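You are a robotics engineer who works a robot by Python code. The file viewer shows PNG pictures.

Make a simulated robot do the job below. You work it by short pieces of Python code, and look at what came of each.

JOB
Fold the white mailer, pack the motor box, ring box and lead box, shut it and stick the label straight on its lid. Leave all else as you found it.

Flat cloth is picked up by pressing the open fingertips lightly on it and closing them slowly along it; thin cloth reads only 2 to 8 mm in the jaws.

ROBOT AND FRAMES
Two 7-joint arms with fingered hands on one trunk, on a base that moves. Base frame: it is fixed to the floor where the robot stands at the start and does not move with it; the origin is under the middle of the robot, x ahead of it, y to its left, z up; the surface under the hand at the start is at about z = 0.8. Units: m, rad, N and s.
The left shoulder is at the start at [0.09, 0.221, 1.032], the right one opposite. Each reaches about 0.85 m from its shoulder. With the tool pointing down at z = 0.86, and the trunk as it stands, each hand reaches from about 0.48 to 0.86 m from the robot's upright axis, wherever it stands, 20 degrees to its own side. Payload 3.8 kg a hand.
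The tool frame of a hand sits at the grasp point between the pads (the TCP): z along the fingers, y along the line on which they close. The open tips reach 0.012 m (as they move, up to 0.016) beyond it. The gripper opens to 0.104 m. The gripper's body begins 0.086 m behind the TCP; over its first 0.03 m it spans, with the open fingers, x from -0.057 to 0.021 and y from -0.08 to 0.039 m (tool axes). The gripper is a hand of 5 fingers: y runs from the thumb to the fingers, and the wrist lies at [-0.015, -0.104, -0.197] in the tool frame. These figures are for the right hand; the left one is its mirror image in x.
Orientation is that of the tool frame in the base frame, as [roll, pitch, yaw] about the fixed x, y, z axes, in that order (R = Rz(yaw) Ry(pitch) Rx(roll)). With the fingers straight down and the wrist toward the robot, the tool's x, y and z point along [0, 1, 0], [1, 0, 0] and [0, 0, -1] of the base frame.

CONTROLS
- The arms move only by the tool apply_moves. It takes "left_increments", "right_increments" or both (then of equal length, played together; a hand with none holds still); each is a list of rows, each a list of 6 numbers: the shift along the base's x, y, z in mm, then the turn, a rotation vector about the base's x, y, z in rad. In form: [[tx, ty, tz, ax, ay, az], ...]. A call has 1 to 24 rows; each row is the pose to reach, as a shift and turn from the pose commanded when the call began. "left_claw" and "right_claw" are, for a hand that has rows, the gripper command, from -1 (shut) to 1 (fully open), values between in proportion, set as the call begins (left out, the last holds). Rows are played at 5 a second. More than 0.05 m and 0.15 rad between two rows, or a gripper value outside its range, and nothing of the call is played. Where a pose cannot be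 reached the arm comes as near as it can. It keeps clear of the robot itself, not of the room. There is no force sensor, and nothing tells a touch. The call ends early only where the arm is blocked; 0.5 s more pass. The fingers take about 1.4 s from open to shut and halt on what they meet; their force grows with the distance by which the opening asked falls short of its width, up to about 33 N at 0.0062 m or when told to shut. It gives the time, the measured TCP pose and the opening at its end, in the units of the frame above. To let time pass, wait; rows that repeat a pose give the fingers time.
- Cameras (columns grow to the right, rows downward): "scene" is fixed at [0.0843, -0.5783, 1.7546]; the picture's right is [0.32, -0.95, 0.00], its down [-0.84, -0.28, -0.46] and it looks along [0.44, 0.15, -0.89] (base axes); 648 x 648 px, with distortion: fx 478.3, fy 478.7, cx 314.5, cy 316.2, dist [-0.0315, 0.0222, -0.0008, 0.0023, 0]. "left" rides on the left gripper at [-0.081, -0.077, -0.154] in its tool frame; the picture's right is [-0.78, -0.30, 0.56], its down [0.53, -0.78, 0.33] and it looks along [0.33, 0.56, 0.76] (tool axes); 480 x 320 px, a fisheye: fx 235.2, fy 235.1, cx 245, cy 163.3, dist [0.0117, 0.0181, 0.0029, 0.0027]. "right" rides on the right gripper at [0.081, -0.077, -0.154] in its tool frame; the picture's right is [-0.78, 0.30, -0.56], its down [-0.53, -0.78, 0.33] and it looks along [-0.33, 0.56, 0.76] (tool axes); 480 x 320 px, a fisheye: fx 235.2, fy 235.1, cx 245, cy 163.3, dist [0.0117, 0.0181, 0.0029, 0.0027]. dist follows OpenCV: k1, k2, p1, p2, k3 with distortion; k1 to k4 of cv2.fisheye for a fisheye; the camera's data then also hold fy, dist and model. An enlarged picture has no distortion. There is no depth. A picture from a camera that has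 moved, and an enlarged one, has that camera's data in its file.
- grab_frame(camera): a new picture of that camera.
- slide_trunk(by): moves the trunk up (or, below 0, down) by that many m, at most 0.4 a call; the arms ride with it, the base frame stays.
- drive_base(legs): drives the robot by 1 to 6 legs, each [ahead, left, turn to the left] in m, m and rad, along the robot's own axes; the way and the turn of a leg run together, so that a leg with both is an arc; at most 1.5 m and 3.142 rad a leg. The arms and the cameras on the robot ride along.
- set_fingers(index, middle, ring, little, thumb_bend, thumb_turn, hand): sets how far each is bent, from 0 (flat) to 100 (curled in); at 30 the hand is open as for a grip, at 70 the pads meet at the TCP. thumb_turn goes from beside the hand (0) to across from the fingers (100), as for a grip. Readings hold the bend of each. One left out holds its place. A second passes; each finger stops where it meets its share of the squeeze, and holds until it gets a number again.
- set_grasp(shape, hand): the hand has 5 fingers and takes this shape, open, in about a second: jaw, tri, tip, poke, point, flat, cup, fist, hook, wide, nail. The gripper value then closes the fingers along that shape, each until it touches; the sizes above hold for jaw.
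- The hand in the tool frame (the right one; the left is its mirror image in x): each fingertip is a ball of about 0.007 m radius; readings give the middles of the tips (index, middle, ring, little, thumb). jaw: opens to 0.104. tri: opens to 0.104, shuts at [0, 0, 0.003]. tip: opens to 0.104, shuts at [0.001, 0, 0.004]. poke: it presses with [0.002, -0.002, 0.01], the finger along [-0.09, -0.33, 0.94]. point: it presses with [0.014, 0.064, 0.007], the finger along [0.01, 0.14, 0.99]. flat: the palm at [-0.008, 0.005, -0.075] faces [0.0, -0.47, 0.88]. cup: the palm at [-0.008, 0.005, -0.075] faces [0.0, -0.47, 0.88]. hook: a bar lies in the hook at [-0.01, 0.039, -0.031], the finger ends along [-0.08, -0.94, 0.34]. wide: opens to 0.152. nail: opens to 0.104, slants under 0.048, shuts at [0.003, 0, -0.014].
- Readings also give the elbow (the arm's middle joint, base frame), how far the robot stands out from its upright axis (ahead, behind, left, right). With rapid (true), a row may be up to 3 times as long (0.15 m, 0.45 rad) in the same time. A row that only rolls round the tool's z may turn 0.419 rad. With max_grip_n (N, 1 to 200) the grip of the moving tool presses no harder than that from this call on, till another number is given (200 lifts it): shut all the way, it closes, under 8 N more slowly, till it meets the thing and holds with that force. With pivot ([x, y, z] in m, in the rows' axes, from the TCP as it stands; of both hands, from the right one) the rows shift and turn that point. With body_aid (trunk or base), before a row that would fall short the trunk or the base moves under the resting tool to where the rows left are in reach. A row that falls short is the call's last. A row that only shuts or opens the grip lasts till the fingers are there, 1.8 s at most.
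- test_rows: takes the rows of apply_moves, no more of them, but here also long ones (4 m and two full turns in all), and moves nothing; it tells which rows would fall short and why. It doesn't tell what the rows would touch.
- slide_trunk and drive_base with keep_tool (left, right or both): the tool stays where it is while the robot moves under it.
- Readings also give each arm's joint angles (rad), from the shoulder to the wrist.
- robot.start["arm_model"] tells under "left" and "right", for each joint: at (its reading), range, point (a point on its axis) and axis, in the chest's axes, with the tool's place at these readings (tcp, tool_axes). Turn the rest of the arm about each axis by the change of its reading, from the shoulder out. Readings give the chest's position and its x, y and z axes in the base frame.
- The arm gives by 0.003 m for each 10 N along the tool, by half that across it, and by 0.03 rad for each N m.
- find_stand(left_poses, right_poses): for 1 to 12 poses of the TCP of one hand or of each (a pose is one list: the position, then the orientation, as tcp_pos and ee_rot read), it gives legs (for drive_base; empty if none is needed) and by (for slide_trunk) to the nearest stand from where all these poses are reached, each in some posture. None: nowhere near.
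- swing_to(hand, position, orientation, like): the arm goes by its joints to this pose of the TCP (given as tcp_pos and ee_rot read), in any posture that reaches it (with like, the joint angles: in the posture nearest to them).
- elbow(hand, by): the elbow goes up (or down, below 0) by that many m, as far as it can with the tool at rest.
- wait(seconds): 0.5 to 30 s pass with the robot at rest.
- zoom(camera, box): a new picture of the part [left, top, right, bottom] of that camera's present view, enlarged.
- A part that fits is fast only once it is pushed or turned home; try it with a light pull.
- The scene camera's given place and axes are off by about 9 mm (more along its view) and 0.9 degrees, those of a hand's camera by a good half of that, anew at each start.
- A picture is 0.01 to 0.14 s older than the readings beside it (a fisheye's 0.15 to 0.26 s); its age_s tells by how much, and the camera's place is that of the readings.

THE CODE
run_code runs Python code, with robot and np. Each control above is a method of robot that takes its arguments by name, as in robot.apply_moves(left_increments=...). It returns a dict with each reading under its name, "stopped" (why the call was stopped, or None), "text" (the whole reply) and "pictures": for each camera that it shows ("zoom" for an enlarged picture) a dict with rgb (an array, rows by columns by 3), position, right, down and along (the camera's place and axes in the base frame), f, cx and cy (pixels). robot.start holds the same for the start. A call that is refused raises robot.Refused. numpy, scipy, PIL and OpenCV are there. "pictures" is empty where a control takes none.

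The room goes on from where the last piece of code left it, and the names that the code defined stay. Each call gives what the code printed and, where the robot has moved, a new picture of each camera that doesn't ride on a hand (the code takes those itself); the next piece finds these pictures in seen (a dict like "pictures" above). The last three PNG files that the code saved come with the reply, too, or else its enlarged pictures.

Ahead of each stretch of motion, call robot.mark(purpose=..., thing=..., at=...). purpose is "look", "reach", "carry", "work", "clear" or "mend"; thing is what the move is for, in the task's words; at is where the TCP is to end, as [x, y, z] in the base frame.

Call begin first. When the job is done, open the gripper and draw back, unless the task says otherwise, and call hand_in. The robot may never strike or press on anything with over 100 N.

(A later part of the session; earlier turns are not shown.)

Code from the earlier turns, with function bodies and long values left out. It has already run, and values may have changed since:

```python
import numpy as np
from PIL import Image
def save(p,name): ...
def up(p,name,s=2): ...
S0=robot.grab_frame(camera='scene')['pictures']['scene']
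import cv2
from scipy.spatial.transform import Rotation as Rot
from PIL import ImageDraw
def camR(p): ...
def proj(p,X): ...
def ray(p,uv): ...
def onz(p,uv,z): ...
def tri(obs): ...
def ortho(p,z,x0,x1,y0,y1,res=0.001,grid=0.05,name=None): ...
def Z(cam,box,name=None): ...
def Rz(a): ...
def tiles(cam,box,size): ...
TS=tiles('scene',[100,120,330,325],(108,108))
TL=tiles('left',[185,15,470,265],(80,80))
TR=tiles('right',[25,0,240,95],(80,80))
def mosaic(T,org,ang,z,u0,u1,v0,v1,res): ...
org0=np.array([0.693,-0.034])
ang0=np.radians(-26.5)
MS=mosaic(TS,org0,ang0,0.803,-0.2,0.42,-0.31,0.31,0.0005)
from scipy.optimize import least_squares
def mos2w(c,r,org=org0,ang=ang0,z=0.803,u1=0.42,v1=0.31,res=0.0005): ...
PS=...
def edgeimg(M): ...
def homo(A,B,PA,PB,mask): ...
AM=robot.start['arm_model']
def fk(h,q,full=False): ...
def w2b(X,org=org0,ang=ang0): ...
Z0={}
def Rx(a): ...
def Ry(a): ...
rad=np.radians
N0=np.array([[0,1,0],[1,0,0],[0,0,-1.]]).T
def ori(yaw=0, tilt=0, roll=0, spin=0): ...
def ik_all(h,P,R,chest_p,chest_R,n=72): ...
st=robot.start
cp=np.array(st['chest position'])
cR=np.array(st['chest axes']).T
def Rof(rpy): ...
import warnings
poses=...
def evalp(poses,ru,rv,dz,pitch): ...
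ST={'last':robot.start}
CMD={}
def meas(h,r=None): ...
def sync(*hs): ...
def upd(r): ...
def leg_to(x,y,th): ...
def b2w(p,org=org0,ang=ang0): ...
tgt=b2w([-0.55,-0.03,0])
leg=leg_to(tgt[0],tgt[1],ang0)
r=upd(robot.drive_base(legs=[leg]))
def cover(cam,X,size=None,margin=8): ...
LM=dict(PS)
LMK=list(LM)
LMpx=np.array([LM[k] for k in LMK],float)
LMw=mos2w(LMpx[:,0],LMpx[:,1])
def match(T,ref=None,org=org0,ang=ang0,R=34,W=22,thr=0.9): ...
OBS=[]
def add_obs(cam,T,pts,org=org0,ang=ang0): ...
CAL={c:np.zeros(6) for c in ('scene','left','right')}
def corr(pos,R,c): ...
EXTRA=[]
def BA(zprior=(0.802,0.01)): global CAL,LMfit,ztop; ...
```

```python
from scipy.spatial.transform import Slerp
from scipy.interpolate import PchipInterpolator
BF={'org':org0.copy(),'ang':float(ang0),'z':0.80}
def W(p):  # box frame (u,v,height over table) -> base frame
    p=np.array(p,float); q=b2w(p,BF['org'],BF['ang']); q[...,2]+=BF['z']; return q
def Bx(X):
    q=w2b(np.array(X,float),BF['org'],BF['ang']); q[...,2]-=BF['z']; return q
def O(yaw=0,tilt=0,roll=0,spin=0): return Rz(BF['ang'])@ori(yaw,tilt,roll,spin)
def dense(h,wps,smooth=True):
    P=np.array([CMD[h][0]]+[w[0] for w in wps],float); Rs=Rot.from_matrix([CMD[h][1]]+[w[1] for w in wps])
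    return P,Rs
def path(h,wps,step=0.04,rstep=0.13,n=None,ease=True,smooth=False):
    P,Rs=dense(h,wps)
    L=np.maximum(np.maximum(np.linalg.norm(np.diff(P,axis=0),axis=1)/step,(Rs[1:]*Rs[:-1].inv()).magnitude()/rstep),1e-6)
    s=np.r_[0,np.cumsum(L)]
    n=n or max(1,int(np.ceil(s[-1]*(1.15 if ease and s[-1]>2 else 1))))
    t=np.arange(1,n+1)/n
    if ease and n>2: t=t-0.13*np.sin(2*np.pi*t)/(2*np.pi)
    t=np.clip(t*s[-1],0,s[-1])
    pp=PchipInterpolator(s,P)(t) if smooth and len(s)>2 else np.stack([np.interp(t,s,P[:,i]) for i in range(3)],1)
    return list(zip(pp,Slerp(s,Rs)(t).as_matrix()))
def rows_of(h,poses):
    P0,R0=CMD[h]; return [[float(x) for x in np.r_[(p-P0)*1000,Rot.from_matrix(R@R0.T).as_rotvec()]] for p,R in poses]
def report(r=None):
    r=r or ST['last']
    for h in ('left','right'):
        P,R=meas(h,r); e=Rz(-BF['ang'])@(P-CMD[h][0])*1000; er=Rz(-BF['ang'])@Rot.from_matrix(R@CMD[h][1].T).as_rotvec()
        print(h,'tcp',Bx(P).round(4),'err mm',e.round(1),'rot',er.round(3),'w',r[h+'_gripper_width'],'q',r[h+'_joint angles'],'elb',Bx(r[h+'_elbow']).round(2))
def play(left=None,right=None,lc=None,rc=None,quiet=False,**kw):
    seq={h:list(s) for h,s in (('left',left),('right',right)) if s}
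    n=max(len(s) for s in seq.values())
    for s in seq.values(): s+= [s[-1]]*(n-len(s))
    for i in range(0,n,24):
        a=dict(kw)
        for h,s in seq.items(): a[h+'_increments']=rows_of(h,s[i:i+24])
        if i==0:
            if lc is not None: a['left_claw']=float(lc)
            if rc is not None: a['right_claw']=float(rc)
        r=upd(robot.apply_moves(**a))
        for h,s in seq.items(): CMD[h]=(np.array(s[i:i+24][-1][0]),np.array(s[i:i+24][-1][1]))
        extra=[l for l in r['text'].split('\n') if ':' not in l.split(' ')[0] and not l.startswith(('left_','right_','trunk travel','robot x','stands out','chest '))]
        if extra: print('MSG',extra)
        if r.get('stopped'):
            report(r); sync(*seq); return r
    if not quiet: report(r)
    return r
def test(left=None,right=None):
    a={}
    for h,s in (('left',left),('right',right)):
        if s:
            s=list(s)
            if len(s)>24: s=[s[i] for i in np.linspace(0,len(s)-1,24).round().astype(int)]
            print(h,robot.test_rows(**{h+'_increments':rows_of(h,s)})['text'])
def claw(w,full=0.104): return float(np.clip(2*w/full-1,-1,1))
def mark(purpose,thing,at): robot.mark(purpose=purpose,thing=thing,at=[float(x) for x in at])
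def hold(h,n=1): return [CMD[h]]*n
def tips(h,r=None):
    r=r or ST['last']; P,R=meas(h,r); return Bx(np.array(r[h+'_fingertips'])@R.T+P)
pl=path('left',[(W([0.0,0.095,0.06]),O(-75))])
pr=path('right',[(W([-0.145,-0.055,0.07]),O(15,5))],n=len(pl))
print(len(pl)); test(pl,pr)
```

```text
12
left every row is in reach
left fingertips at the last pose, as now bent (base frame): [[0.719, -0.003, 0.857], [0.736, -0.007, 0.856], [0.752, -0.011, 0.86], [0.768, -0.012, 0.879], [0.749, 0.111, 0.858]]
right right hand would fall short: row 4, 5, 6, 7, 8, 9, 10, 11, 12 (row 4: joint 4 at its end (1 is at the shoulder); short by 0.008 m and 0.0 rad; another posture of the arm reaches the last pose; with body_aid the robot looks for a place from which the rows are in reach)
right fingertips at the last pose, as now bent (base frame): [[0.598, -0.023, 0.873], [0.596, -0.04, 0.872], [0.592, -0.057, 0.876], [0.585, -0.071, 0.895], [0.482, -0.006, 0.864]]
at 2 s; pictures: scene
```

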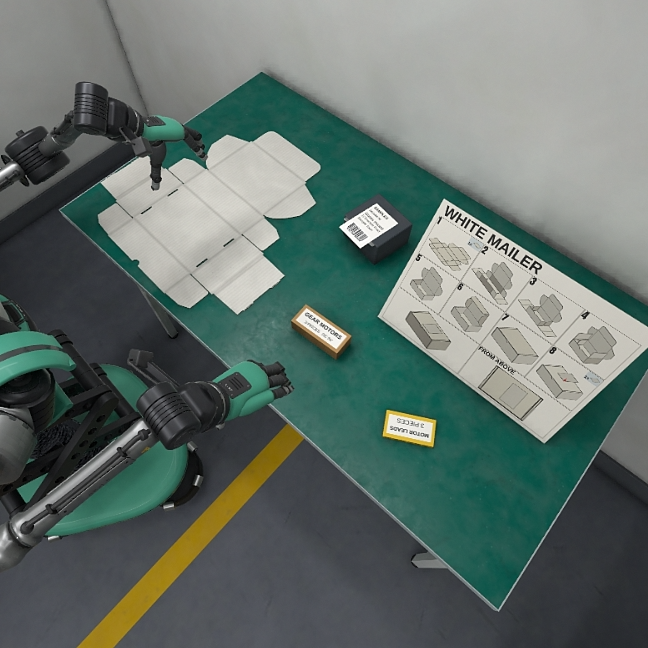

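```python
pr=path('right',[(W([-0.09,-0.27,0.17]),O(10,0)),(W([-0.145,-0.045,0.07]),O(20,5))],smooth=True)
pl=path('left',[(W([0.0,0.095,0.06]),O(-75))],n=len(pr))
print(len(pr)); test(pl,pr)
```

```text
15
left every row is in reach
left fingertips at the last pose, as now bent (base frame): [[0.719, -0.003, 0.857], [0.736, -0.007, 0.856], [0.752, -0.011, 0.86], [0.768, -0.012, 0.879], [0.749, 0.111, 0.858]]
right every row is in reach
right fingertips at the last pose, as now bent (base frame): [[0.603, -0.009, 0.873], [0.602, -0.026, 0.872], [0.6, -0.043, 0.876], [0.594, -0.058, 0.895], [0.486, -0.002, 0.864]]
at 2 s; pictures: scene
```

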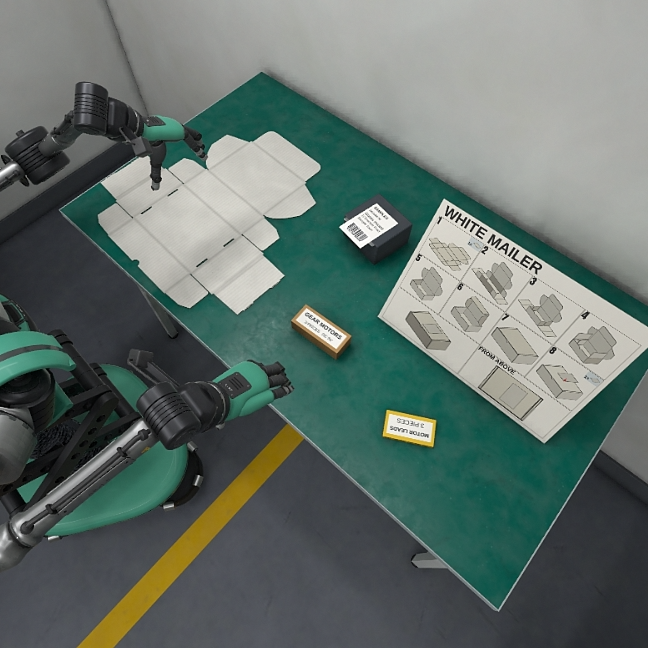

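```python
mark('reach','white mailer front wall',pr[-1][0])
r=upd(robot.set_grasp(shape='nail',hand='right'))
r=play(pl,pr,rc=claw(0.03))
print(r['right_bend'],r['right_fingertips'])
for cam in ('left','right'):
    T,p=cover(cam,LMw); o,M=match(T); print(cam,len(T),len(o)); up(p,cam[0]+'.png')
    if len(o)>=4: add_obs(cam,T,o)
P,R=meas('right'); uv=proj(p,np.array(r['right_fingertips'])@R.T+P); print(uv)
c=(uv[0]+uv[4])/2; zN=Z('right',[c[0]-45,c[1]-45,c[0]+45,c[1]+45],'a.png')
```

```text
MSG ["left joints allow a turn about the tool's z of: [2.443, -3.491]", "right joints allow a turn about the tool's z of: [0.175, -0.698]"]
left tcp [0.0003 0.0998 0.0604] err mm [0.3 4.8 0.4] rot [-0.001  0.002  0.002] w 0.1037 q [1.297, 0.777, -0.757, 1.717, 1.564, -1.447, -0.548] elb [-0.26  0.38  0.13]
right tcp [-0.1429 -0.0433  0.0696] err mm [ 2.1  1.7 -0.4] rot [-0.006  0.002 -0.003] w 0.0303 q [-0.49, 2.566, 1.031, 2.466, 1.133, -1.0, 1.707] elb [-0.27 -0.39  0.41]
[70.0, 93.0, 95.0, 96.0, 50.0, 100.0] [[0.0019, 0.0217, -0.0143], [-0.0089, -0.0039, -0.0469], [-0.0241, -0.0063, -0.0561], [-0.0363, -0.0083, -0.0615], [0.002, -0.0231, -0.0144]]
left 15 5
right 12 14
[[259.7827 180.5242]
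 [291.4402 206.3594]
 [315.6937 216.7178]
 [332.2458 225.2577]
 [243.0214 231.3416]]
at 7 s; pictures: scene, l.png, r.png, a.png
```

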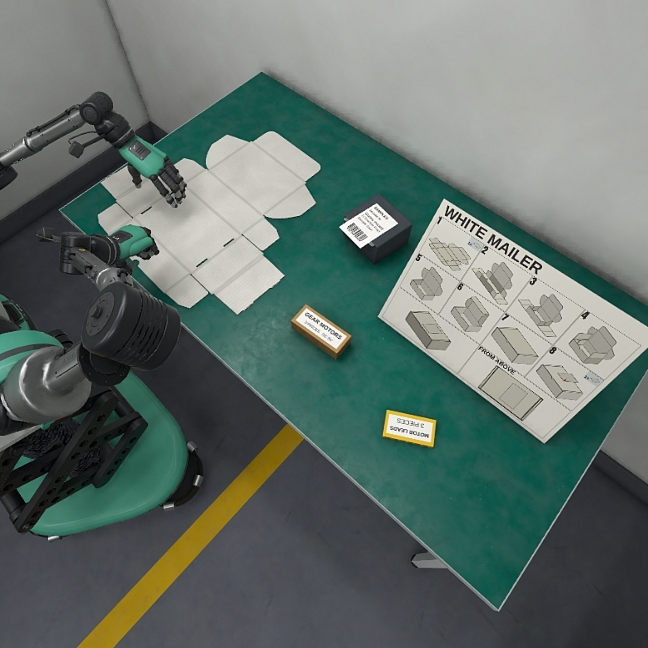

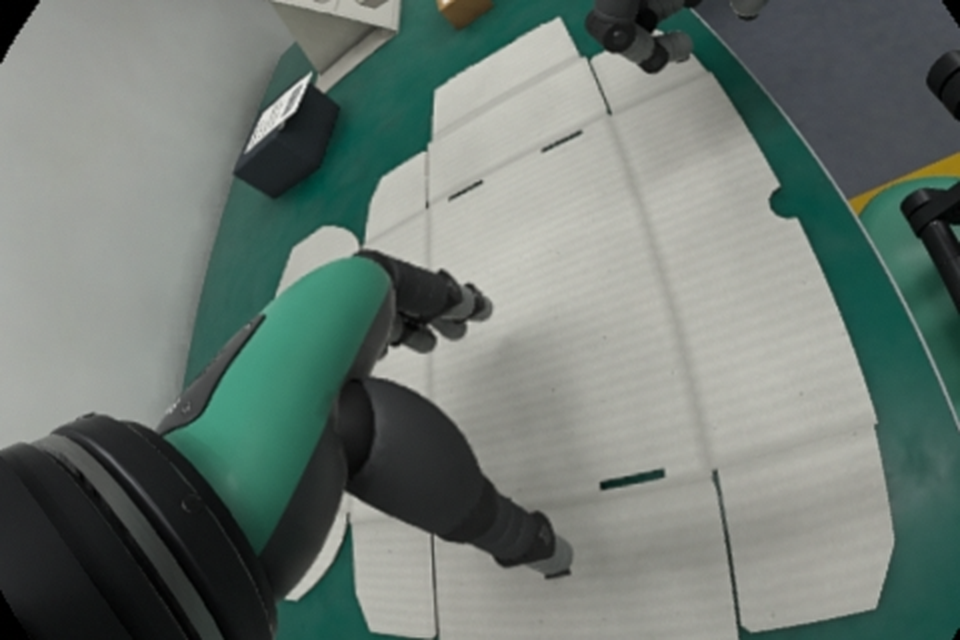

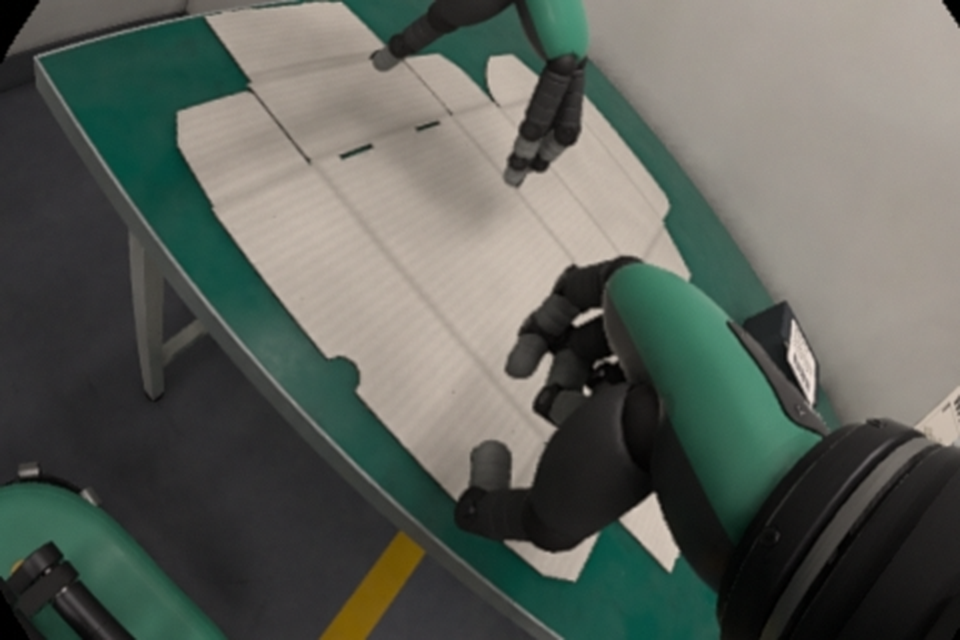

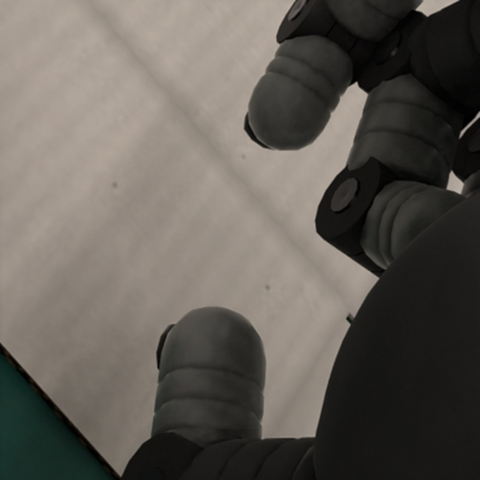

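```python
print(r['robot x, y, heading'],r['chest position'])
Z('right',[175,5,225,55],'a.png'); Z('right',[232,55,292,115],'b.png'); Z('left',[290,0,390,60],'c.png')
BA()
```

```text
[0.1873, 0.1829, -0.466] [0.2308, 0.1616, 1.0433]
rms 5.6204594112252755 z 0.8002358037816553 0.002947518894412494 xy sd [0.0009 0.0012]
{'scene': array([-0.0064,  0.0023, -0.0127, -0.0067,  0.0008,  0.0116]), 'left': array([-0.0042,  0.0041,  0.0004, -0.0022,  0.0023, -0.0009]), 'right': array([ 0.009 , -0.0034,  0.0012, -0.0083, -0.0043, -0.0118])}
[[-0.      0.     -0.     -0.      0.      0.    ]
 [-0.0029  0.0007  0.0017 -0.001  -0.     -0.0028]
 [-0.0033  0.0005 -0.0004 -0.0001  0.0001 -0.0004]
 [ 0.0004  0.0009  0.0009 -0.0001 -0.0003 -0.    ]
 [ 0.0013  0.      0.0024 -0.0004 -0.0021  0.0002]
 [ 0.0014 -0.0015 -0.0059  0.0017  0.0004  0.0033]
 [ 0.0013 -0.0007 -0.0015  0.0004  0.0007  0.0001]]
at 7 s; pictures: a.png, b.png, c.png
```

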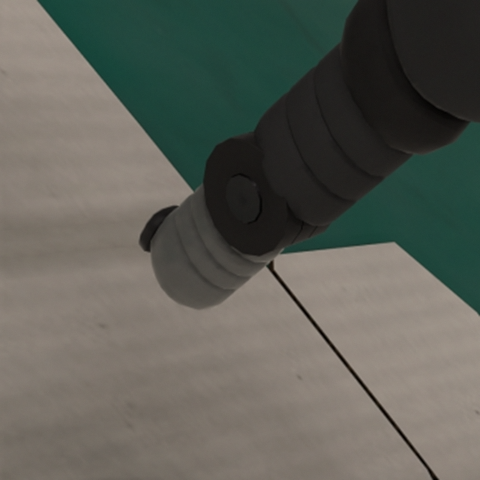

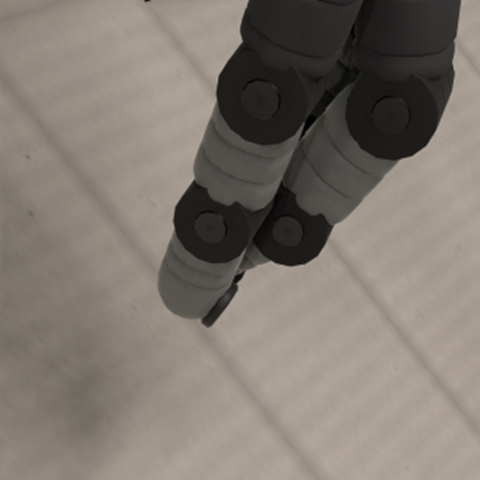

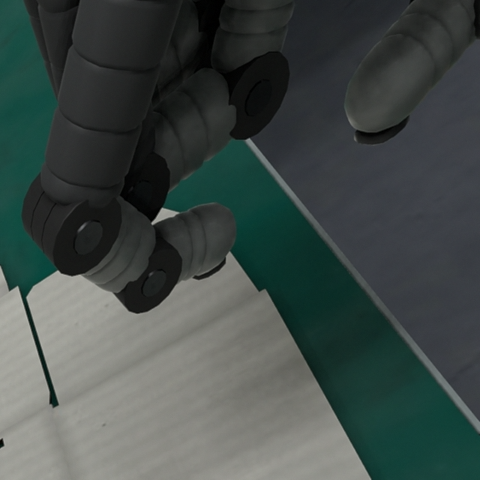

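```python
TL3,p=cover('left',LMw); o,M=match(TL3); print(o); Image.fromarray(M).save('a.png')
TR3,p=cover('right',LMw); o,M=match(TR3); print(o); Image.fromarray(M).save('b.png')
```

```text
{'P3': (np.float64(1038.0701848939061), np.float64(661.8973125144839)), 'P9': (np.float64(887.7784628272057), np.float64(1138.947905138135)), 'P10': (np.float64(212.7366424202919), np.float64(560.927587389946)), 'E4': (np.float64(259.43478631973267), np.float64(537.0381327532232)), 'C2': (np.float64(356.6362881064415), np.float64(528.4741374850273))}
{'P5': (np.float64(950.7972675561905), np.float64(286.0949976220727)), 'P6': (np.float64(258.28809610009193), np.float64(273.6163448691368)), 'P7': (np.float64(820.7540576606989), np.float64(224.1771469861269)), 'P10': (np.float64(230.92600773274899), np.float64(551.0953097641468)), 'Q4': (np.float64(217.3930729329586), np.float64(978.698351085186)), 'N': (np.float64(603.100005954504), np.float64(1115.6841296255589)), 'E1': (np.float64(974.1405016630888), np.float64(1097.7807713449001)), 'E2': (np.float64(928.0137727661058), np.float64(1121.1479315757751)), 'E4': (np.float64(277.45310536026955), np.float64(526.9490881413221)), 'D2': (np.float64(257.9783997088671), np.float64(380.4695354104042)), 'T1': (np.float64(795.350487023592), np.float64(90.81932933628559)), 'C2': (np.float64(377.36695155501366), np.float64(518.6352590620518)), 'C5': (np.float64(376.98045212216675), np.float64(669.0461902432144)), 'C6': (np.float64(375.1157888621092), np.float64(980.3541781008244))}
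at 7 s; pictures: a.png, b.png
```

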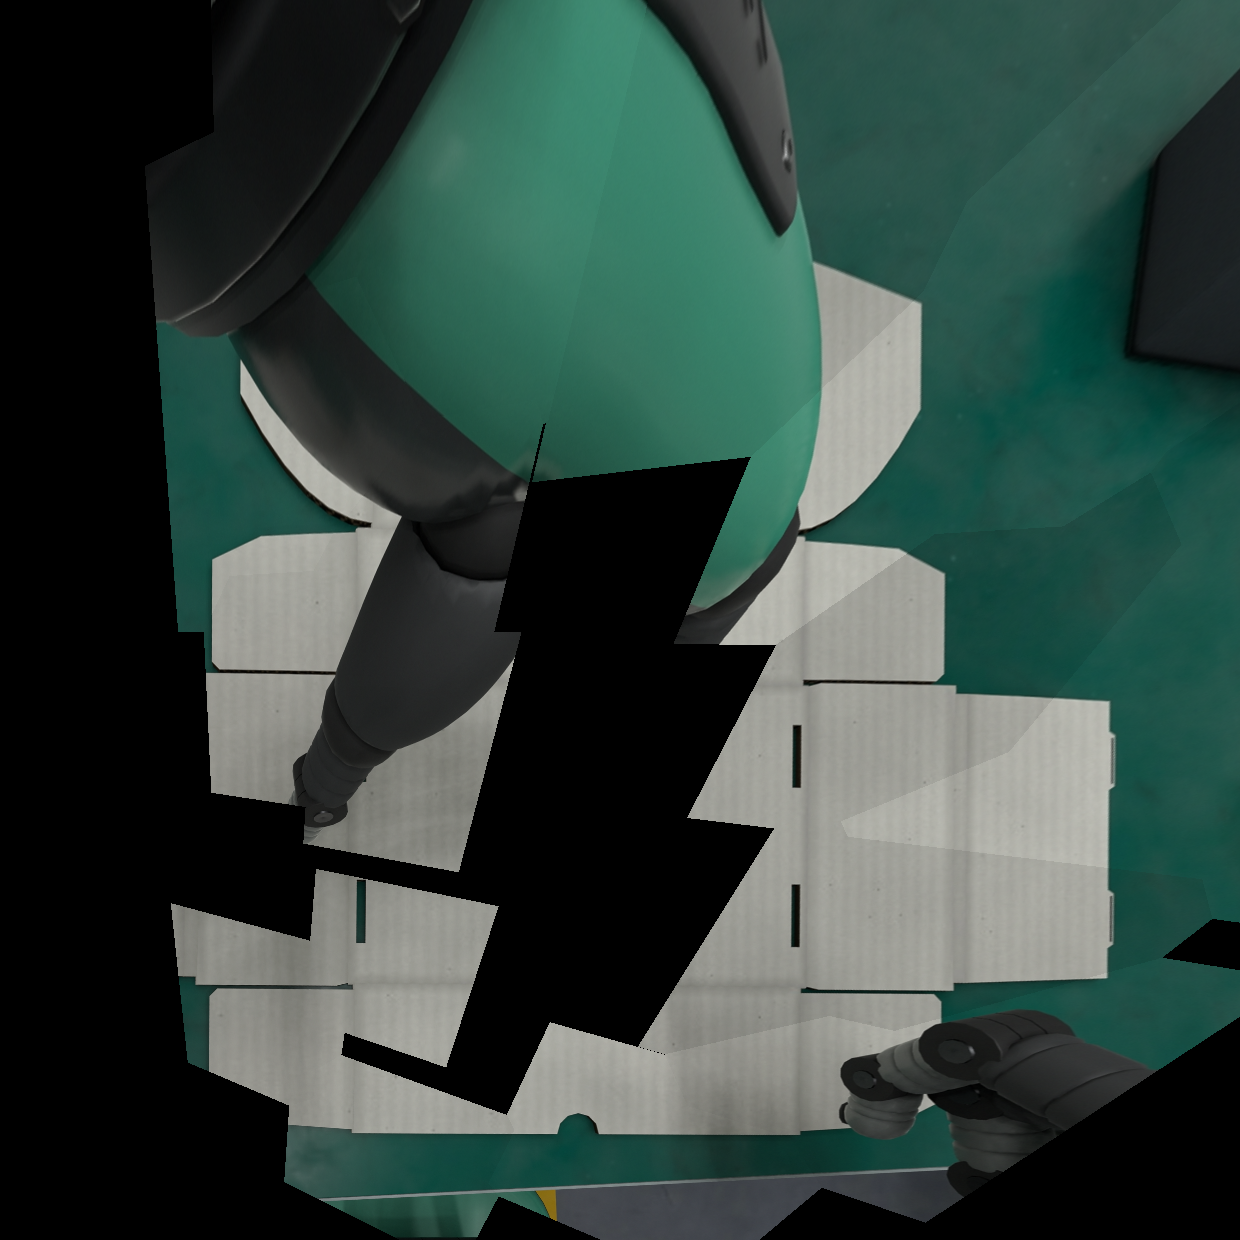

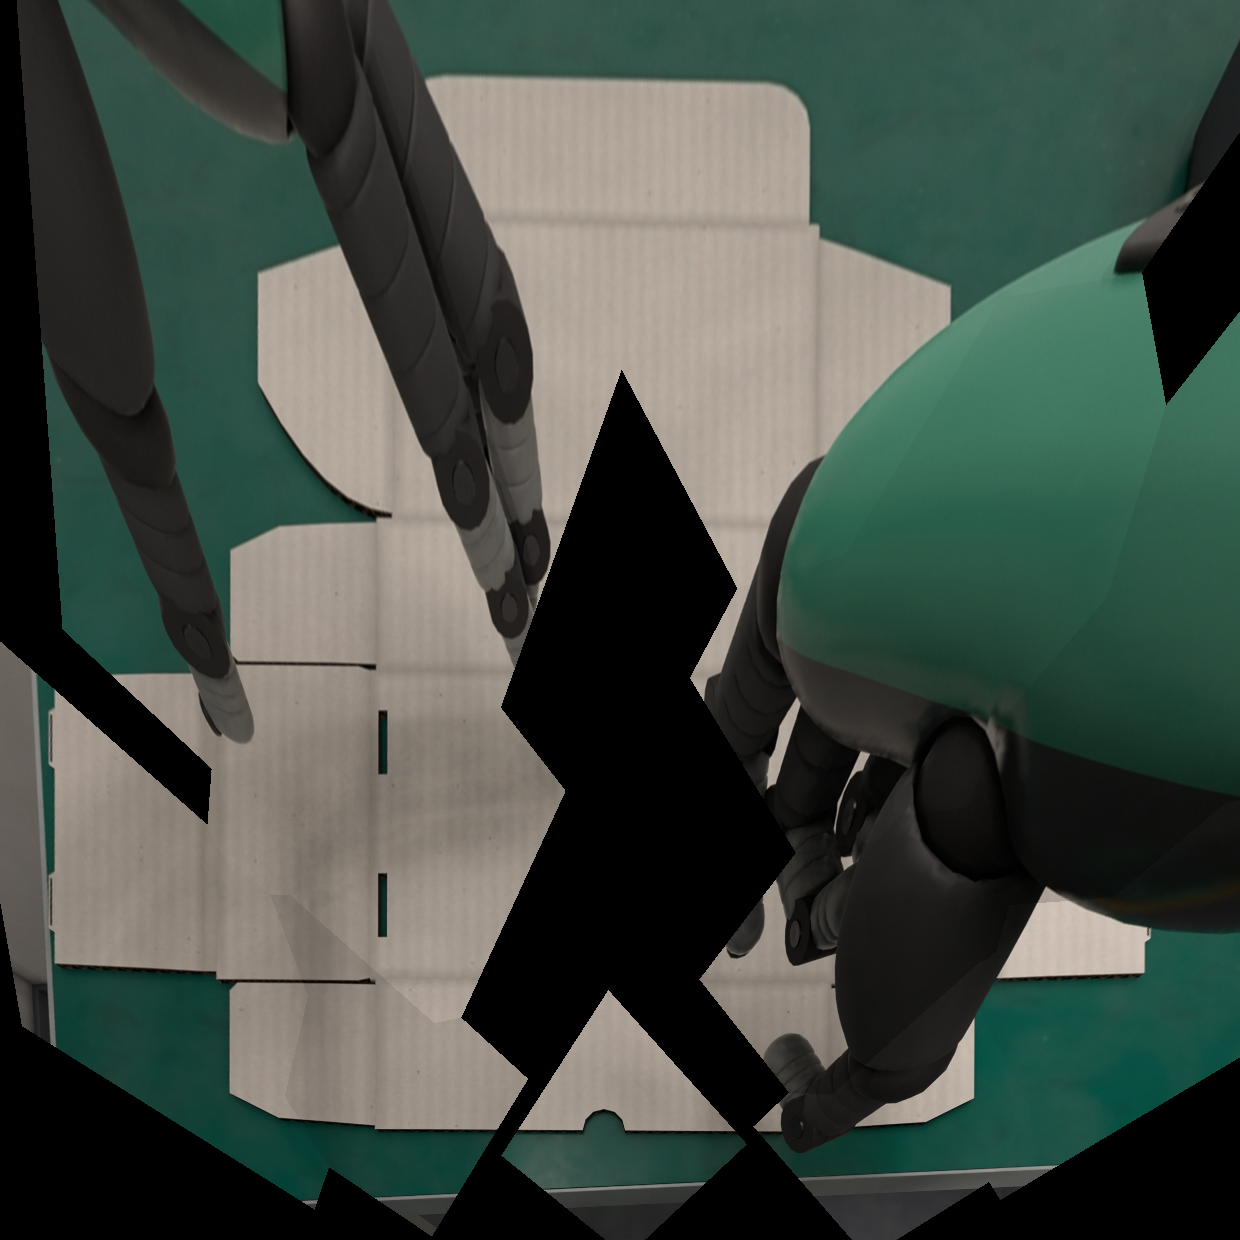

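```python
def match2(T,init,R=8,W=22,thr=0.88):
    M=mosaic(T,org0,ang0,0.803,-0.2,0.42,-0.31,0.31,0.0005)
    ks=list(init); H,_=cv2.findHomography(np.float32([LM[k] for k in ks]),np.float32([init[k] for k in ks]))
    Mw=cv2.warpPerspective(M,H,(1240,1240),flags=cv2.INTER_LINEAR|cv2.WARP_INVERSE_MAP); out={}
    A=cv2.GaussianBlur(edgeimg(MS),(0,0),1.2); B=cv2.GaussianBlur(edgeimg(Mw),(0,0),1.2)
    for k,(c,r) in LM.items():
        ci,ri=int(c),int(r)
        t=A[ri-W:ri+W+1,ci-W:ci+W+1]; s=B[ri-W-R:ri+W+R+1,ci-W-R:ci+W+R+1]
        m=cv2.matchTemplate(s,t,cv2.TM_CCOEFF_NORMED); j,i=np.unravel_index(np.argmax(m),m.shape)
        if m[j,i]<thr or not(R-3<i<R+3 and R-3<j<R+3): continue
        if (Mw[ri-W:ri+W,ci-W:ci+W].sum(-1)==0).mean()>0.02: continue
        di=0.5*(m[j,i-1]-m[j,i+1])/(m[j,i-1]-2*m[j,i]+m[j,i+1]); dj=0.5*(m[j-1,i]-m[j+1,i])/(m[j-1,i]-2*m[j,i]+m[j+1,i])
        out[k]=tuple(cv2.perspectiveTransform(np.float32([[[c+i-R+di,r+j-R+dj]]]),H)[0,0])
    return out
oL=match2(TL3,dict(P1=(1110,702),P2=(1107,978),P3=(956,686),P4=(953,990),P5=(921,303),P9=(800,1135),RB=(797,756),RF=(796,915.5),P11=(945,574),P10=(212.7,561),Q9=(352,1133),Q4=(196,985)))
oR=match2(TR3,o); print(len(oL),len(oR))
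del OBS[5:]; add_obs('left',TL3,oL); add_obs('right',TR3,oR)
BA()
# enlarged fingertips for a check
P,R=meas('left'); X=np.array(r['left_fingertips'])@R.T+P; p=robot.grab_frame(camera='left')['pictures']['left']; uv=proj(p,X)
def fix(p,cam):
    q=dict(p); ps,Rc=corr(p['position'],camR(p),CAL[cam]); q['position']=ps; q['right'],q['down'],q['along']=Rc; return q
def drawtips(p,cam,hs,name):
    I=Image.fromarray(p['rgb']); d=ImageDraw.Draw(I)
    for q,col in ((p,(255,0,0)),(fix(p,cam),(0,255,0))):
        for h in hs:
            P,R=meas(h); X=np.array(ST['last'][h+'_fingertips'])@R.T+P
            for x in X:
                n=x-q['position']; n/=np.linalg.norm(n); a=np.cross(n,[0,0,1.]); a/=np.linalg.norm(a); b=np.cross(n,a); t=np.linspace(0,2*np.pi,30)[:,None]
                d.line([tuple(u) for u in proj(q,x+0.007*(a*np.cos(t)+b*np.sin(t)))],fill=col)
    I.save(name)
zl1=Z('left',[190,120,270,200]); zl2=Z('left',[235,235,315,315]); 
drawtips(zl1,'left',['left'],'a.png'); drawtips(zl2,'left',['left'],'b.png'); drawtips(zN,'right',['right'],'c.png')
```

```text
17 16
rms 0.7248033093037282 z 0.794827534141983 0.0027095998462526873 xy sd [0.0007 0.0006]
{'scene': array([-0.0048, -0.001 , -0.0123, -0.0048,  0.0009,  0.0081]), 'left': array([-0.0086,  0.0015,  0.0035, -0.0013,  0.0009, -0.0002]), 'right': array([ 0.0085, -0.005 ,  0.0008, -0.0082, -0.002 , -0.0075])}
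[[-0.     -0.     -0.     -0.      0.      0.    ]
 [-0.0006 -0.0003 -0.0001  0.      0.0003 -0.0004]
 [-0.0018 -0.0003 -0.0009  0.0003  0.0006 -0.0011]
 [ 0.0017  0.0015 -0.0002 -0.0001 -0.      0.0029]
 [ 0.002  -0.0005  0.002  -0.0002 -0.0032  0.    ]
 [-0.0014 -0.001   0.0005  0.0001 -0.0003 -0.0005]
 [ 0.0002  0.0006 -0.0007 -0.0002  0.0003  0.0009]]
at 7 s; pictures: a.png, b.png, c.png
```

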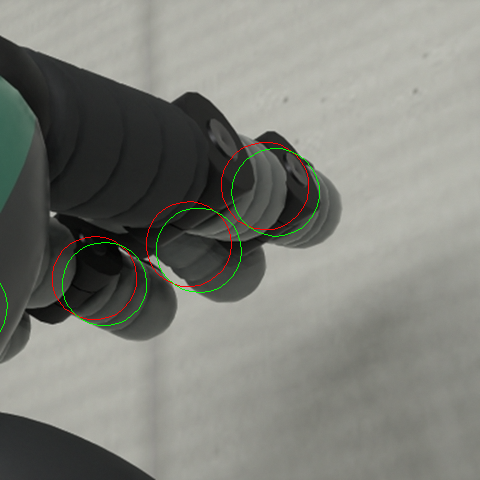

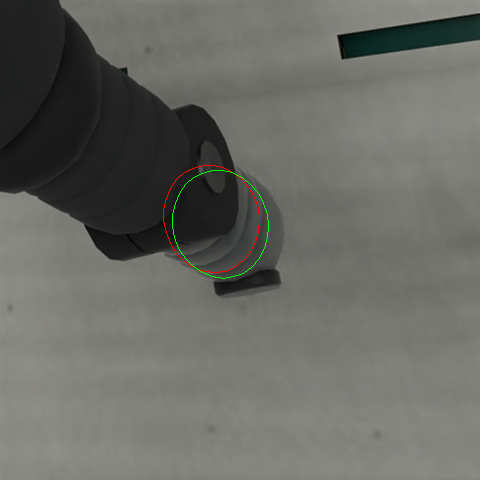

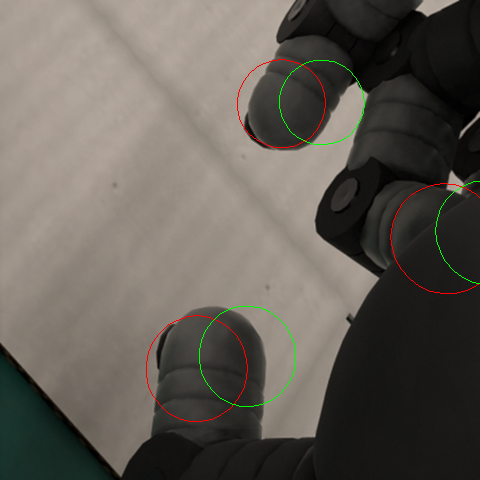

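```python
def add_tip(p,cam,h,i,uv,s=0.0005):
    P,R=meas(h); X=np.array(ST['last'][h+'_fingertips'][i])@R.T+P; v=camR(p)@ray(p,[uv])[0]
    EXTRA.append((cam,p['position'].copy(),camR(p).copy(),v,X,s))
EXTRA.clear()
add_tip(zl1,'left','left',0,(299,205)); add_tip(zl1,'left','left',1,(224,260)); add_tip(zl1,'left','left',2,(135,299)); add_tip(zl2,'left','left',4,(236,223),0.001)
add_tip(zN,'right','right',0,(291,107)); add_tip(zN,'right','right',4,(214,358))
GRP=[None,0,0,1,1,2,2]
def BA(zprior=(0.80,0.01),sg=(0.005,0.005),ref=2,sv=(0.001,0.0004)):
    global CAL,LMfit,ztop
    n=len(LMK); no=len(OBS); ng=3
    def f(x):
        cal={'scene':x[0:6],'left':x[6:12],'right':x[12:18]}; z=x[18]; P=np.c_[x[19:19+2*n].reshape(n,2),np.full(n,z)]; nz=x[19+2*n:19+2*n+6*no].reshape(no,6); g=x[19+2*n+6*no:].reshape(ng,6); res=[]
        for i,(cam,pos,R,d) in enumerate(OBS):
            if GRP[i] is not None:
                G=Rot.from_rotvec(g[GRP[i],:3]).as_matrix(); c=np.array([0.1,0.1,0]); pos=G@(pos-c)+c+g[GRP[i],3:]; R=R@G.T
            ps,Rc=corr(pos,R,cal[cam]+nz[i])
            Y=(P[[LMK.index(k) for k in d]]-ps)@Rc.T; dist=np.linalg.norm(Y,axis=1)[:,None]; res+=list(((Y/dist-np.array(list(d.values())))*dist/0.0003).ravel())
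            res+=list(nz[i]/(np.r_[[sv[0]]*3,[sv[1]]*3] if cam!='scene' else 1e-5))
        for j in range(ng): res+=list(g[j]/(1e-5 if j==ref else np.r_[0.001,0.001,sg[0],sg[1],sg[1],0.0005]))
        for cam,pos,R,v,X,s in EXTRA:
            ps,Rc=corr(pos,R,cal[cam]); y=Rc@(X-ps); dist=np.linalg.norm(y); res+=list((y/dist-v)*dist/s)
        res+=list(cal['scene']/np.r_[[0.009]*3,0.005,0.005,0.009])+list(cal['left']/np.r_[[0.0055]*3,0.003,0.003,0.004])+list(cal['right']/np.r_[[0.0055]*3,0.003,0.003,0.004])+[(z-zprior[0])/zprior[1]]
        return np.array(res)
    s=least_squares(f,np.r_[np.zeros(18),0.80,LMw[:,:2].ravel(),np.zeros(6*no+6*ng)],x_scale=0.001); x=s.x
    sd=np.sqrt(np.diag(np.linalg.inv(s.jac.T@s.jac)))
    CAL={'scene':x[0:6],'left':x[6:12],'right':x[12:18]}; ztop=x[18]; LMfit=x[19:19+2*n].reshape(n,2)
    print('cost',2*s.cost,'rms',np.sqrt(np.mean(s.fun**2)),'z',ztop,sd[18],'xy sd',sd[19:21]); print(CAL); print(x[19+2*n:].reshape(-1,6))
BA(sg=(1e-4,1e-4)); BA(sg=(0.01,0.02))
```

```text
cost 140.63734683550715 rms 0.5185605662513787 z 0.8008802017099226 0.0007080104938145501 xy sd [0.0006 0.0007]
{'scene': array([-0.0054, -0.0005, -0.0108, -0.0028, -0.0012,  0.001 ]), 'left': array([-0.0076,  0.0018,  0.0052, -0.0048, -0.0016, -0.0051]), 'right': array([ 0.0064, -0.004 ,  0.0013, -0.0032, -0.0032, -0.0118])}
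[[-0.     -0.     -0.     -0.     -0.      0.    ]
 [-0.0004 -0.0006 -0.0003  0.0002 -0.0001  0.0002]
 [-0.0008 -0.0001 -0.0003  0.0003  0.0001 -0.0004]
 [ 0.0009  0.0005  0.0004  0.0003  0.0001  0.0002]
 [ 0.0003 -0.0009  0.0005  0.0003 -0.0005 -0.0003]
 [-0.0012 -0.0008  0.0001  0.     -0.0004 -0.0004]
 [ 0.0004  0.0009 -0.0002 -0.0006  0.0001  0.0006]
 [ 0.0006 -0.0011 -0.     -0.     -0.      0.0002]
 [-0.0005  0.0029  0.      0.     -0.      0.0003]
 [-0.      0.      0.     -0.      0.     -0.    ]]
cost 131.51234205023036 rms 0.5014555144608862 z 0.7993195060929588 0.0010171728322358286 xy sd [0.0008 0.0012]
{'scene': array([-0.0054,  0.0003, -0.0089,  0.0012, -0.0009, -0.0012]), 'left': array([-0.0064,  0.0025,  0.0062, -0.0049, -0.0016, -0.0042]), 'right': array([ 0.0057, -0.003 ,  0.0025, -0.0029, -0.0027, -0.0108])}
[[-0.      0.     -0.      0.     -0.     -0.    ]
 [-0.0002  0.     -0.0003 -0.      0.      0.0002]
 [-0.0012  0.0001 -0.0004  0.0002 -0.     -0.0003]
 [ 0.001   0.     -0.0001  0.0004  0.0002  0.0002]
 [ 0.001  -0.0009  0.0004  0.0002 -0.0004 -0.0004]
 [-0.0009 -0.0005  0.0006 -0.0001 -0.0002 -0.0003]
 [ 0.0002  0.0006  0.0001 -0.0004  0.0003  0.0006]
 [-0.0003 -0.0012  0.0001 -0.     -0.0035  0.0004]
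 [-0.001   0.002   0.001   0.001  -0.0029  0.0003]
 [ 0.      0.      0.     -0.      0.     -0.    ]]
at 7 s; pictures: none, as the robot has not moved
```

```python
BA(sg=(0.002,0.0015))
L=dict(zip(LMK,LMfit))
org=(L['RB']+L['RF']+L['LB']+L['LF'])/4
d1=(L['P6']+L['LB']+L['LF']+L['Q9']+L['P10'])-(L['P5']+L['RB']+L['RF']+L['P9']+L['P11']); ang=np.arctan2(d1[1],d1[0])-np.pi/2
BF.update(org=org,ang=float(ang),z=float(ztop-0.002)); print(org,np.degrees(ang),BF['z'])
LB_={k:Bx(np.r_[v,ztop])[:2] for k,v in L.items()}
for k,v in LB_.items(): print(k,(v*1000).round(1),end='; ')
print()
print('table',Bx(onz(fix(S0,'scene'),[[60,209],[262,72],[499,611]],BF['z'])))
for nm,c,r_ in (('front edge',430,1224),('front edge',1050,1189),('left edge',28,360),('left edge',49,780)):
    uv=proj(TS[0],mos2w(np.array([c]),np.array([r_]))); print(nm,Bx(onz(fix(TS[0],'scene'),uv,BF['z'])))
r=ST['last']; cp=np.array(r['chest position']); cR=np.array(r['chest axes']).T
o,d=ik_all('right',*meas('right'),cp,cR,72); print(d)
for m,q,e in o: print(round(m,2),q.round(2),Bx(e).round(2))
```

```text
cost 135.626132388161 rms 0.5092380473683179 z 0.8002377799697716 0.0008647331561780492 xy sd [0.0007 0.001 ]
{'scene': array([-0.0054, -0.0001, -0.0098, -0.0011, -0.0012,  0.    ]), 'left': array([-0.007 ,  0.0022,  0.0058, -0.0048, -0.0016, -0.0048]), 'right': array([ 0.0061, -0.0036,  0.002 , -0.0031, -0.003 , -0.0113])}
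[[-0.     -0.     -0.     -0.     -0.      0.    ]
 [-0.0003 -0.0001 -0.0001  0.0001 -0.      0.0002]
 [-0.0012 -0.     -0.0002  0.0003 -0.     -0.0003]
 [ 0.0009  0.0001  0.0001  0.0004  0.0001  0.0002]
 [ 0.0008 -0.001   0.0004  0.0003 -0.0004 -0.0004]
 [-0.001  -0.0006  0.0003 -0.0001 -0.0003 -0.0004]
 [ 0.0003  0.0008 -0.0001 -0.0006  0.0001  0.0006]
 [ 0.0001 -0.001  -0.0003  0.     -0.0014  0.0003]
 [-0.0006  0.0023  0.0006  0.0008 -0.0011  0.0002]
 [-0.      0.      0.     -0.      0.     -0.    ]]
[ 0.7066 -0.0279] -26.9220114501885 0.7982377799697716
P1 [  73.9 -283.7]; P2 [ -74.4 -284.2]; P3 [  80.7 -201.7]; P4 [ -81.1 -202.1]; P5 [ 282.4 -179.7]; P6 [282.6 179.6]; P7 [ 314.  -111.8]; P8 [314.1 110.5]; P9 [-157.9 -119.7]; RB [  42.2 -115.1]; RF [ -42. -115.]; LB [ 42.1 115. ]; LF [-42.3 115.1]; P10 [139.5 193.6]; P11 [ 139.7 -193.7]; Q1 [ 73.6 283.7]; Q3 [ 80.9 200.2]; Q4 [-81.  199.9]; Q9 [-157.6  118.6]; N [-150.7    0. ]; E1 [-140. -194.]; E2 [-152.4 -169.4]; E3 [ 152.4 -168.8]; E4 [152.5 168.3]; D1 [ 225.8 -179.7]; D2 [227.5 179.7]; T1 [381.9 -98.2]; T2 [382.1  98.5]; C1 [ 158.  -119.4]; C2 [157.7 118.2]; C3 [  79.9 -119.9]; C4 [ -81.3 -119.6]; C5 [ 80.  118.1]; C6 [-81.2 118.4]; 
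table [[-0.199   0.2827  0.    ]
 [ 0.5397  0.318   0.    ]
 [-0.1327 -1.0387  0.    ]]
front edge [[-0.1926  0.0994  0.    ]]
front edge [[-0.1756 -0.2156  0.    ]]
left edge [[0.2458 0.304  0.    ]]
left edge [[0.0328 0.2934 0.    ]]
0.26374193415510583
0.02 [ 0.41 -0.36 -0.6   2.47 -0.41 -1.99 -0.1 ] [-0.42 -0.15 -0.03]
0.0 [ 2.97  0.36 -2.33  2.47  1.18 -0.7   1.88] [-0.33 -0.35  0.48]
0.0 [ 2.97  0.36 -2.33  2.47 -1.96  0.7  -1.26] [-0.33 -0.35  0.48]
0.07 [ 2.9   0.42 -2.29  2.47  1.17 -0.77  1.84] [-0.31 -0.36  0.46]
0.07 [ 2.9   0.42 -2.29  2.47 -1.97  0.77 -1.31] [-0.31 -0.36  0.46]
0.14 [ 2.83  0.47 -2.24  2.47  1.16 -0.84  1.79] [-0.3  -0.38  0.45]
0.14 [ 2.83  0.47 -2.24  2.47 -1.98  0.84 -1.35] [-0.3  -0.38  0.45]
0.22 [ 2.75  0.52 -2.18  2.47  1.15 -0.92  1.75] [-0.29 -0.39  0.43]
0.22 [ 2.75  0.52 -2.18  2.47 -1.99  0.92 -1.39] [-0.29 -0.39  0.43]
0.3 [ 2.66  0.57 -2.12  2.47  1.13 -0.99  1.71] [-0.28 -0.4   0.41]
0.3 [ 2.66  0.57 -2.12  2.47 -2.01  0.99 -1.43] [-0.28 -0.4   0.41]
0.39 [ 2.58  0.61 -2.06  2.47  1.11 -1.06  1.67] [-0.27 -0.41  0.39]
0.39 [ 2.58  0.61 -2.06  2.47 -2.03  1.06 -1.47] [-0.27 -0.41  0.39]
0.04 [-0.57  2.53  1.09  2.47  1.11 -1.06  1.67] [-0.27 -0.41  0.39]
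0.04 [-0.57  2.53  1.09  2.47 -2.03  1.06 -1.47] [-0.27 -0.41  0.39]
0.49 [ 2.48  0.65 -1.98  2.47  1.09 -1.13  1.63] [-0.26 -0.42  0.37]
0.49 [ 2.48  0.65 -1.98  2.47 -2.05  1.13 -1.51] [-0.26 -0.42  0.37]
0.07 [-0.66  2.49  1.16  2.47  1.09 -1.13  1.63] [-0.26 -0.42  0.37]
0.07 [-0.66  2.49  1.16  2.47 -2.05  1.13 -1.51] [-0.26 -0.42  0.37]
0.59 [ 2.38  0.68 -1.9   2.47  1.07 -1.19  1.59] [-0.25 -0.43  0.35]
0.59 [ 2.38  0.68 -1.9   2.47 -2.07  1.19 -1.55] [-0.25 -0.43  0.35]
0.1 [-0.76  2.46  1.24  2.47  1.07 -1.19  1.59] [-0.25 -0.43  0.35]
0.1 [-0.76  2.46  1.24  2.47 -2.07  1.19 -1.55] [-0.25 -0.43  0.35]
0.69 [ 2.27  0.7  -1.81  2.47  1.04 -1.26  1.55] [-0.25 -0.43  0.32]
0.69 [ 2.27  0.7  -1.81  2.47 -2.1   1.26 -1.59] [-0.25 -0.43  0.32]
0.13 [-0.87  2.44  1.33  2.47  1.04 -1.26  1.55] [-0.25 -0.43  0.32]
0.13 [-0.87  2.44  1.33  2.47 -2.1   1.26 -1.59] [-0.25 -0.43  0.32]
0.68 [ 2.16  0.72 -1.72  2.47  1.02 -1.33  1.51] [-0.24 -0.44  0.3 ]
0.68 [ 2.16  0.72 -1.72  2.47 -2.13  1.33 -1.63] [-0.24 -0.44  0.3 ]
0.14 [-0.98  2.42  1.42  2.47  1.02 -1.33  1.51] [-0.24 -0.44  0.3 ]
0.14 [-0.98  2.42  1.42  2.47 -2.13  1.33 -1.63] [-0.24 -0.44  0.3 ]
0.61 [ 2.05  0.73 -1.63  2.47  0.99 -1.4   1.47] [-0.24 -0.44  0.28]
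0.61 [ 2.05  0.73 -1.63  2.47 -2.16  1.4  -1.67] [-0.24 -0.44  0.28]
0.06 [-1.09  2.41  1.51  2.47  0.99 -1.4   1.47] [-0.24 -0.44  0.28]
0.06 [-1.09  2.41  1.51  2.47 -2.16  1.4  -1.67] [-0.24 -0.44  0.28]
0.55 [ 1.93  0.73 -1.54  2.47  0.95 -1.46  1.42] [-0.23 -0.44  0.25]
0.55 [ 1.93  0.73 -1.54  2.47 -2.19  1.46 -1.72] [-0.23 -0.44  0.25]
0.48 [ 1.82  0.72 -1.44  2.47  0.92 -1.52  1.38] [-0.23 -0.44  0.23]
0.48 [ 1.82  0.72 -1.44  2.47 -2.22  1.52 -1.76] [-0.23 -0.44  0.23]
0.42 [ 1.71  0.71 -1.35  2.47  0.88 -1.58  1.33] [-0.23 -0.43  0.2 ]
0.42 [ 1.71  0.71 -1.35  2.47 -2.26  1.58 -1.81] [-0.23 -0.43  0.2 ]
0.37 [ 1.6   0.69 -1.26  2.47  0.84 -1.64  1.28] [-0.23 -0.43  0.18]
0.37 [ 1.6   0.69 -1.26  2.47 -2.3   1.64 -1.86] [-0.23 -0.43  0.18]
0.31 [ 1.5   0.66 -1.18  2.47  0.79 -1.7   1.22] [-0.23 -0.42  0.16]
0.31 [ 1.5   0.66 -1.18  2.47 -2.35  1.7  -1.92] [-0.23 -0.42  0.16]
0.25 [ 1.4   0.62 -1.11  2.47  0.74 -1.75  1.17] [-0.24 -0.41  0.13]
0.25 [ 1.4   0.62 -1.11  2.47 -2.4   1.75 -1.97] [-0.24 -0.41  0.13]
0.2 [ 1.31  0.58 -1.04  2.47  0.69 -1.8   1.11] [-0.24 -0.41  0.11]
0.2 [ 1.31  0.58 -1.04  2.47 -2.45  1.8  -2.03] [-0.24 -0.41  0.11]
0.15 [ 1.23  0.54 -0.97  2.47  0.64 -1.85  1.04] [-0.25 -0.39  0.09]
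0.15 [ 1.23  0.54 -0.97  2.47 -2.5   1.85 -2.1 ] [-0.25 -0.39  0.09]
0.11 [ 1.15  0.48 -0.92  2.47  0.58 -1.9   0.98] [-0.25 -0.38  0.07]
0.11 [ 1.15  0.48 -0.92  2.47 -2.56  1.9  -2.16] [-0.25 -0.38  0.07]
0.07 [ 1.07  0.43 -0.87  2.47  0.51 -1.94  0.91] [-0.26 -0.37  0.05]
0.07 [ 1.07  0.43 -0.87  2.47 -2.63  1.94 -2.24] [-0.26 -0.37  0.05]
0.03 [ 1.    0.37 -0.82  2.47  0.45 -1.97  0.83] [-0.27 -0.35  0.04]
0.03 [ 1.    0.37 -0.82  2.47 -2.69  1.97 -2.31] [-0.27 -0.35  0.04]
0.0 [ 0.94  0.31 -0.78  2.47  0.38 -2.    0.75] [-0.28 -0.34  0.02]
0.0 [ 0.94  0.31 -0.78  2.47 -2.77  2.   -2.39] [-0.28 -0.34  0.02]
at 7 s; pictures: none, as the robot has not moved
```

```python
def chest(): r=ST['last']; return np.array(r['chest position']),np.array(r['chest axes']).T
def simj(h,q0,q1,n=11):
    cp,cR=chest()
    for t in np.linspace(0,1,n):
        q=np.array(q0)*(1-t)+np.array(q1)*t; P,R,pts=fk(h,q,True)
        print(round(t,2),'tcp',Bx(cR@P+cp).round(2),'wrist',Bx(cR@pts[5][0]+cp).round(2),'elbow',Bx(cR@pts[3][0]+cp).round(2),'z',(Rz(-BF['ang'])@cR@R[:,2]).round(2))
q0=ST['last']['right_joint angles']
simj('right',q0,[2.16,0.72,-1.72,2.47,1.02,-1.33,1.51])
```

```text
0.0 tcp [-0.15 -0.06  0.07] wrist [-0.26 -0.11  0.26] elbow [-0.28 -0.4   0.41] z [ 0.08  0.02 -1.  ]
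0.1 tcp [-0.09 -0.16  0.11] wrist [-0.23 -0.18  0.28] elbow [-0.34 -0.45  0.42] z [ 0.19 -0.04 -0.98]
0.2 tcp [-0.07 -0.25  0.14] wrist [-0.22 -0.24  0.3 ] elbow [-0.4 -0.5  0.4] z [ 0.25 -0.03 -0.97]
0.3 tcp [-0.07 -0.31  0.15] wrist [-0.22 -0.29  0.31] elbow [-0.44 -0.53  0.36] z [ 0.28  0.05 -0.96]
0.4 tcp [-0.07 -0.32  0.14] wrist [-0.22 -0.32  0.3 ] elbow [-0.46 -0.55  0.31] z [ 0.28  0.17 -0.94]
0.5 tcp [-0.07 -0.3   0.13] wrist [-0.22 -0.33  0.29] elbow [-0.45 -0.56  0.26] z [ 0.26  0.31 -0.91]
0.6 tcp [-0.07 -0.25  0.12] wrist [-0.21 -0.3   0.28] elbow [-0.42 -0.56  0.22] z [ 0.2   0.43 -0.88]
0.7 tcp [-0.08 -0.17  0.12] wrist [-0.21 -0.26  0.28] elbow [-0.37 -0.54  0.2 ] z [ 0.12  0.47 -0.87]
0.8 tcp [-0.11 -0.11  0.11] wrist [-0.22 -0.2   0.28] elbow [-0.31 -0.51  0.21] z [ 0.04  0.42 -0.91]
0.9 tcp [-0.14 -0.06  0.1 ] wrist [-0.24 -0.15  0.28] elbow [-0.27 -0.48  0.25] z [ 0.02  0.27 -0.96]
1.0 tcp [-0.15 -0.06  0.07] wrist [-0.26 -0.11  0.26] elbow [-0.24 -0.44  0.3 ] z [ 0.08  0.03 -1.  ]
at 7 s; pictures: none, as the robot has not moved
```

```python
zt=Z('left',[350,0,400,40]); print(zt['rgb'].shape)
drawtips(zt,'left',['right'],'a.png')
zi=Z('left',[305,5,365,45]); drawtips(zi,'left',['right'],'b.png')
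zt2=Z('right',[205,200,295,290]); drawtips(zt2,'right',['right'],'c.png')
```

```text
(480, 480, 3)
at 7 s; pictures: a.png, b.png, c.png
```

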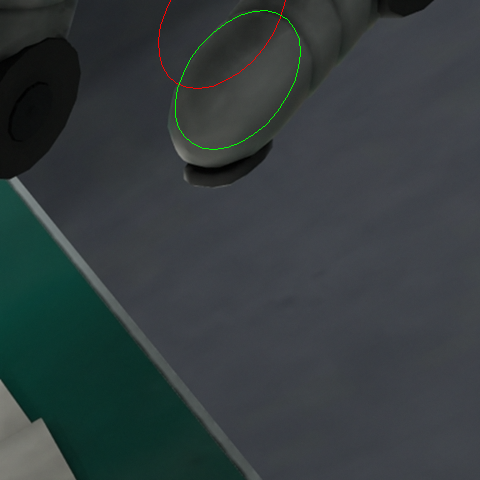

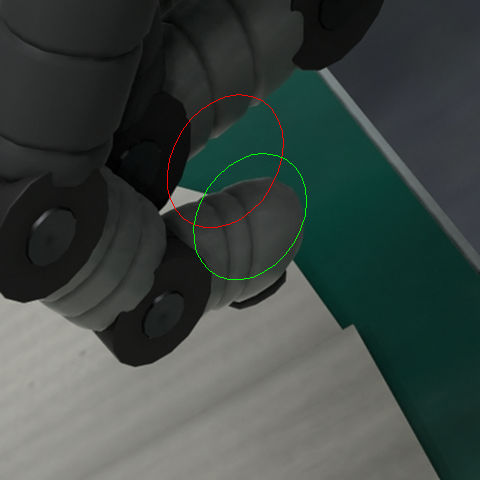

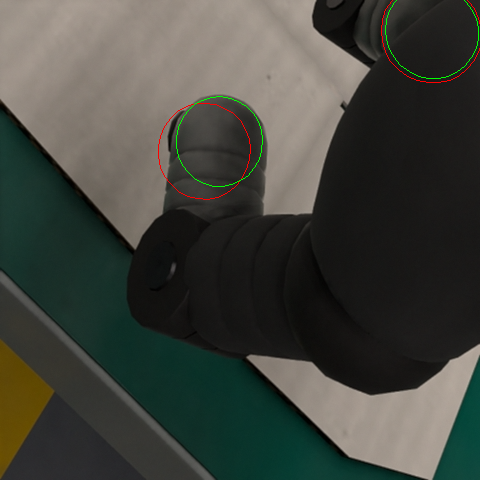

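```python
P,R=meas('right')
def on_tool_x(p,cam,uv,x,h='right'):
    P,R=meas(h); q=fix(p,cam); d=R.T@ray(q,[uv])[0]; o=R.T@(q['position']-P); return o+d*(x-o[0])/d[0]
print('ball',on_tool_x(zt2,'right',(217,143),0.002),'IP hub',[on_tool_x(zt2,'right',(162,266),x) for x in (0.009,0.011)],'axis',on_tool_x(zt2,'right',(212,210),0.002))
print('left view thumb: ball',on_tool_x(zt,'left',(232,97),0.002),'nail tip',on_tool_x(zt,'left',(200,183),0.002),'nail side',on_tool_x(zt,'left',(270,147),0.007))
print('index ball',on_tool_x(zi,'left',(248,240),0.002),'DIP',on_tool_x(zi,'left',(164,315),0.009),'PIP',on_tool_x(zi,'left',(52,238),0.010),'nail',on_tool_x(zi,'left',(283,285),0.004))
print('index DIP from right cam',on_tool_x(zN,'right',(293,12),0.009),on_tool_x(zN,'right',(291,107),0.002))
print(R.T@(fix(zt,'left')['position']-P))
```

```text
ball [ 0.002  -0.0233 -0.0138] IP hub [array([ 0.009 , -0.0462, -0.0213]), array([ 0.011 , -0.0471, -0.0248])] axis [ 0.002  -0.0348 -0.0184]
left view thumb: ball [ 0.002  -0.0226 -0.0128] nail tip [ 0.002  -0.0183 -0.0044] nail side [ 0.007  -0.0246 -0.0059]
index ball [ 0.002   0.0223 -0.0116] DIP [ 0.009   0.0393 -0.0161] PIP [ 0.01    0.0518 -0.037 ] nail [ 0.004   0.0193 -0.0031]
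index DIP from right cam [ 0.009   0.0367 -0.0172] [ 0.002   0.0222 -0.0142]
[ 0.1683  0.1226 -0.1427]
at 7 s; pictures: none, as the robot has not moved
```

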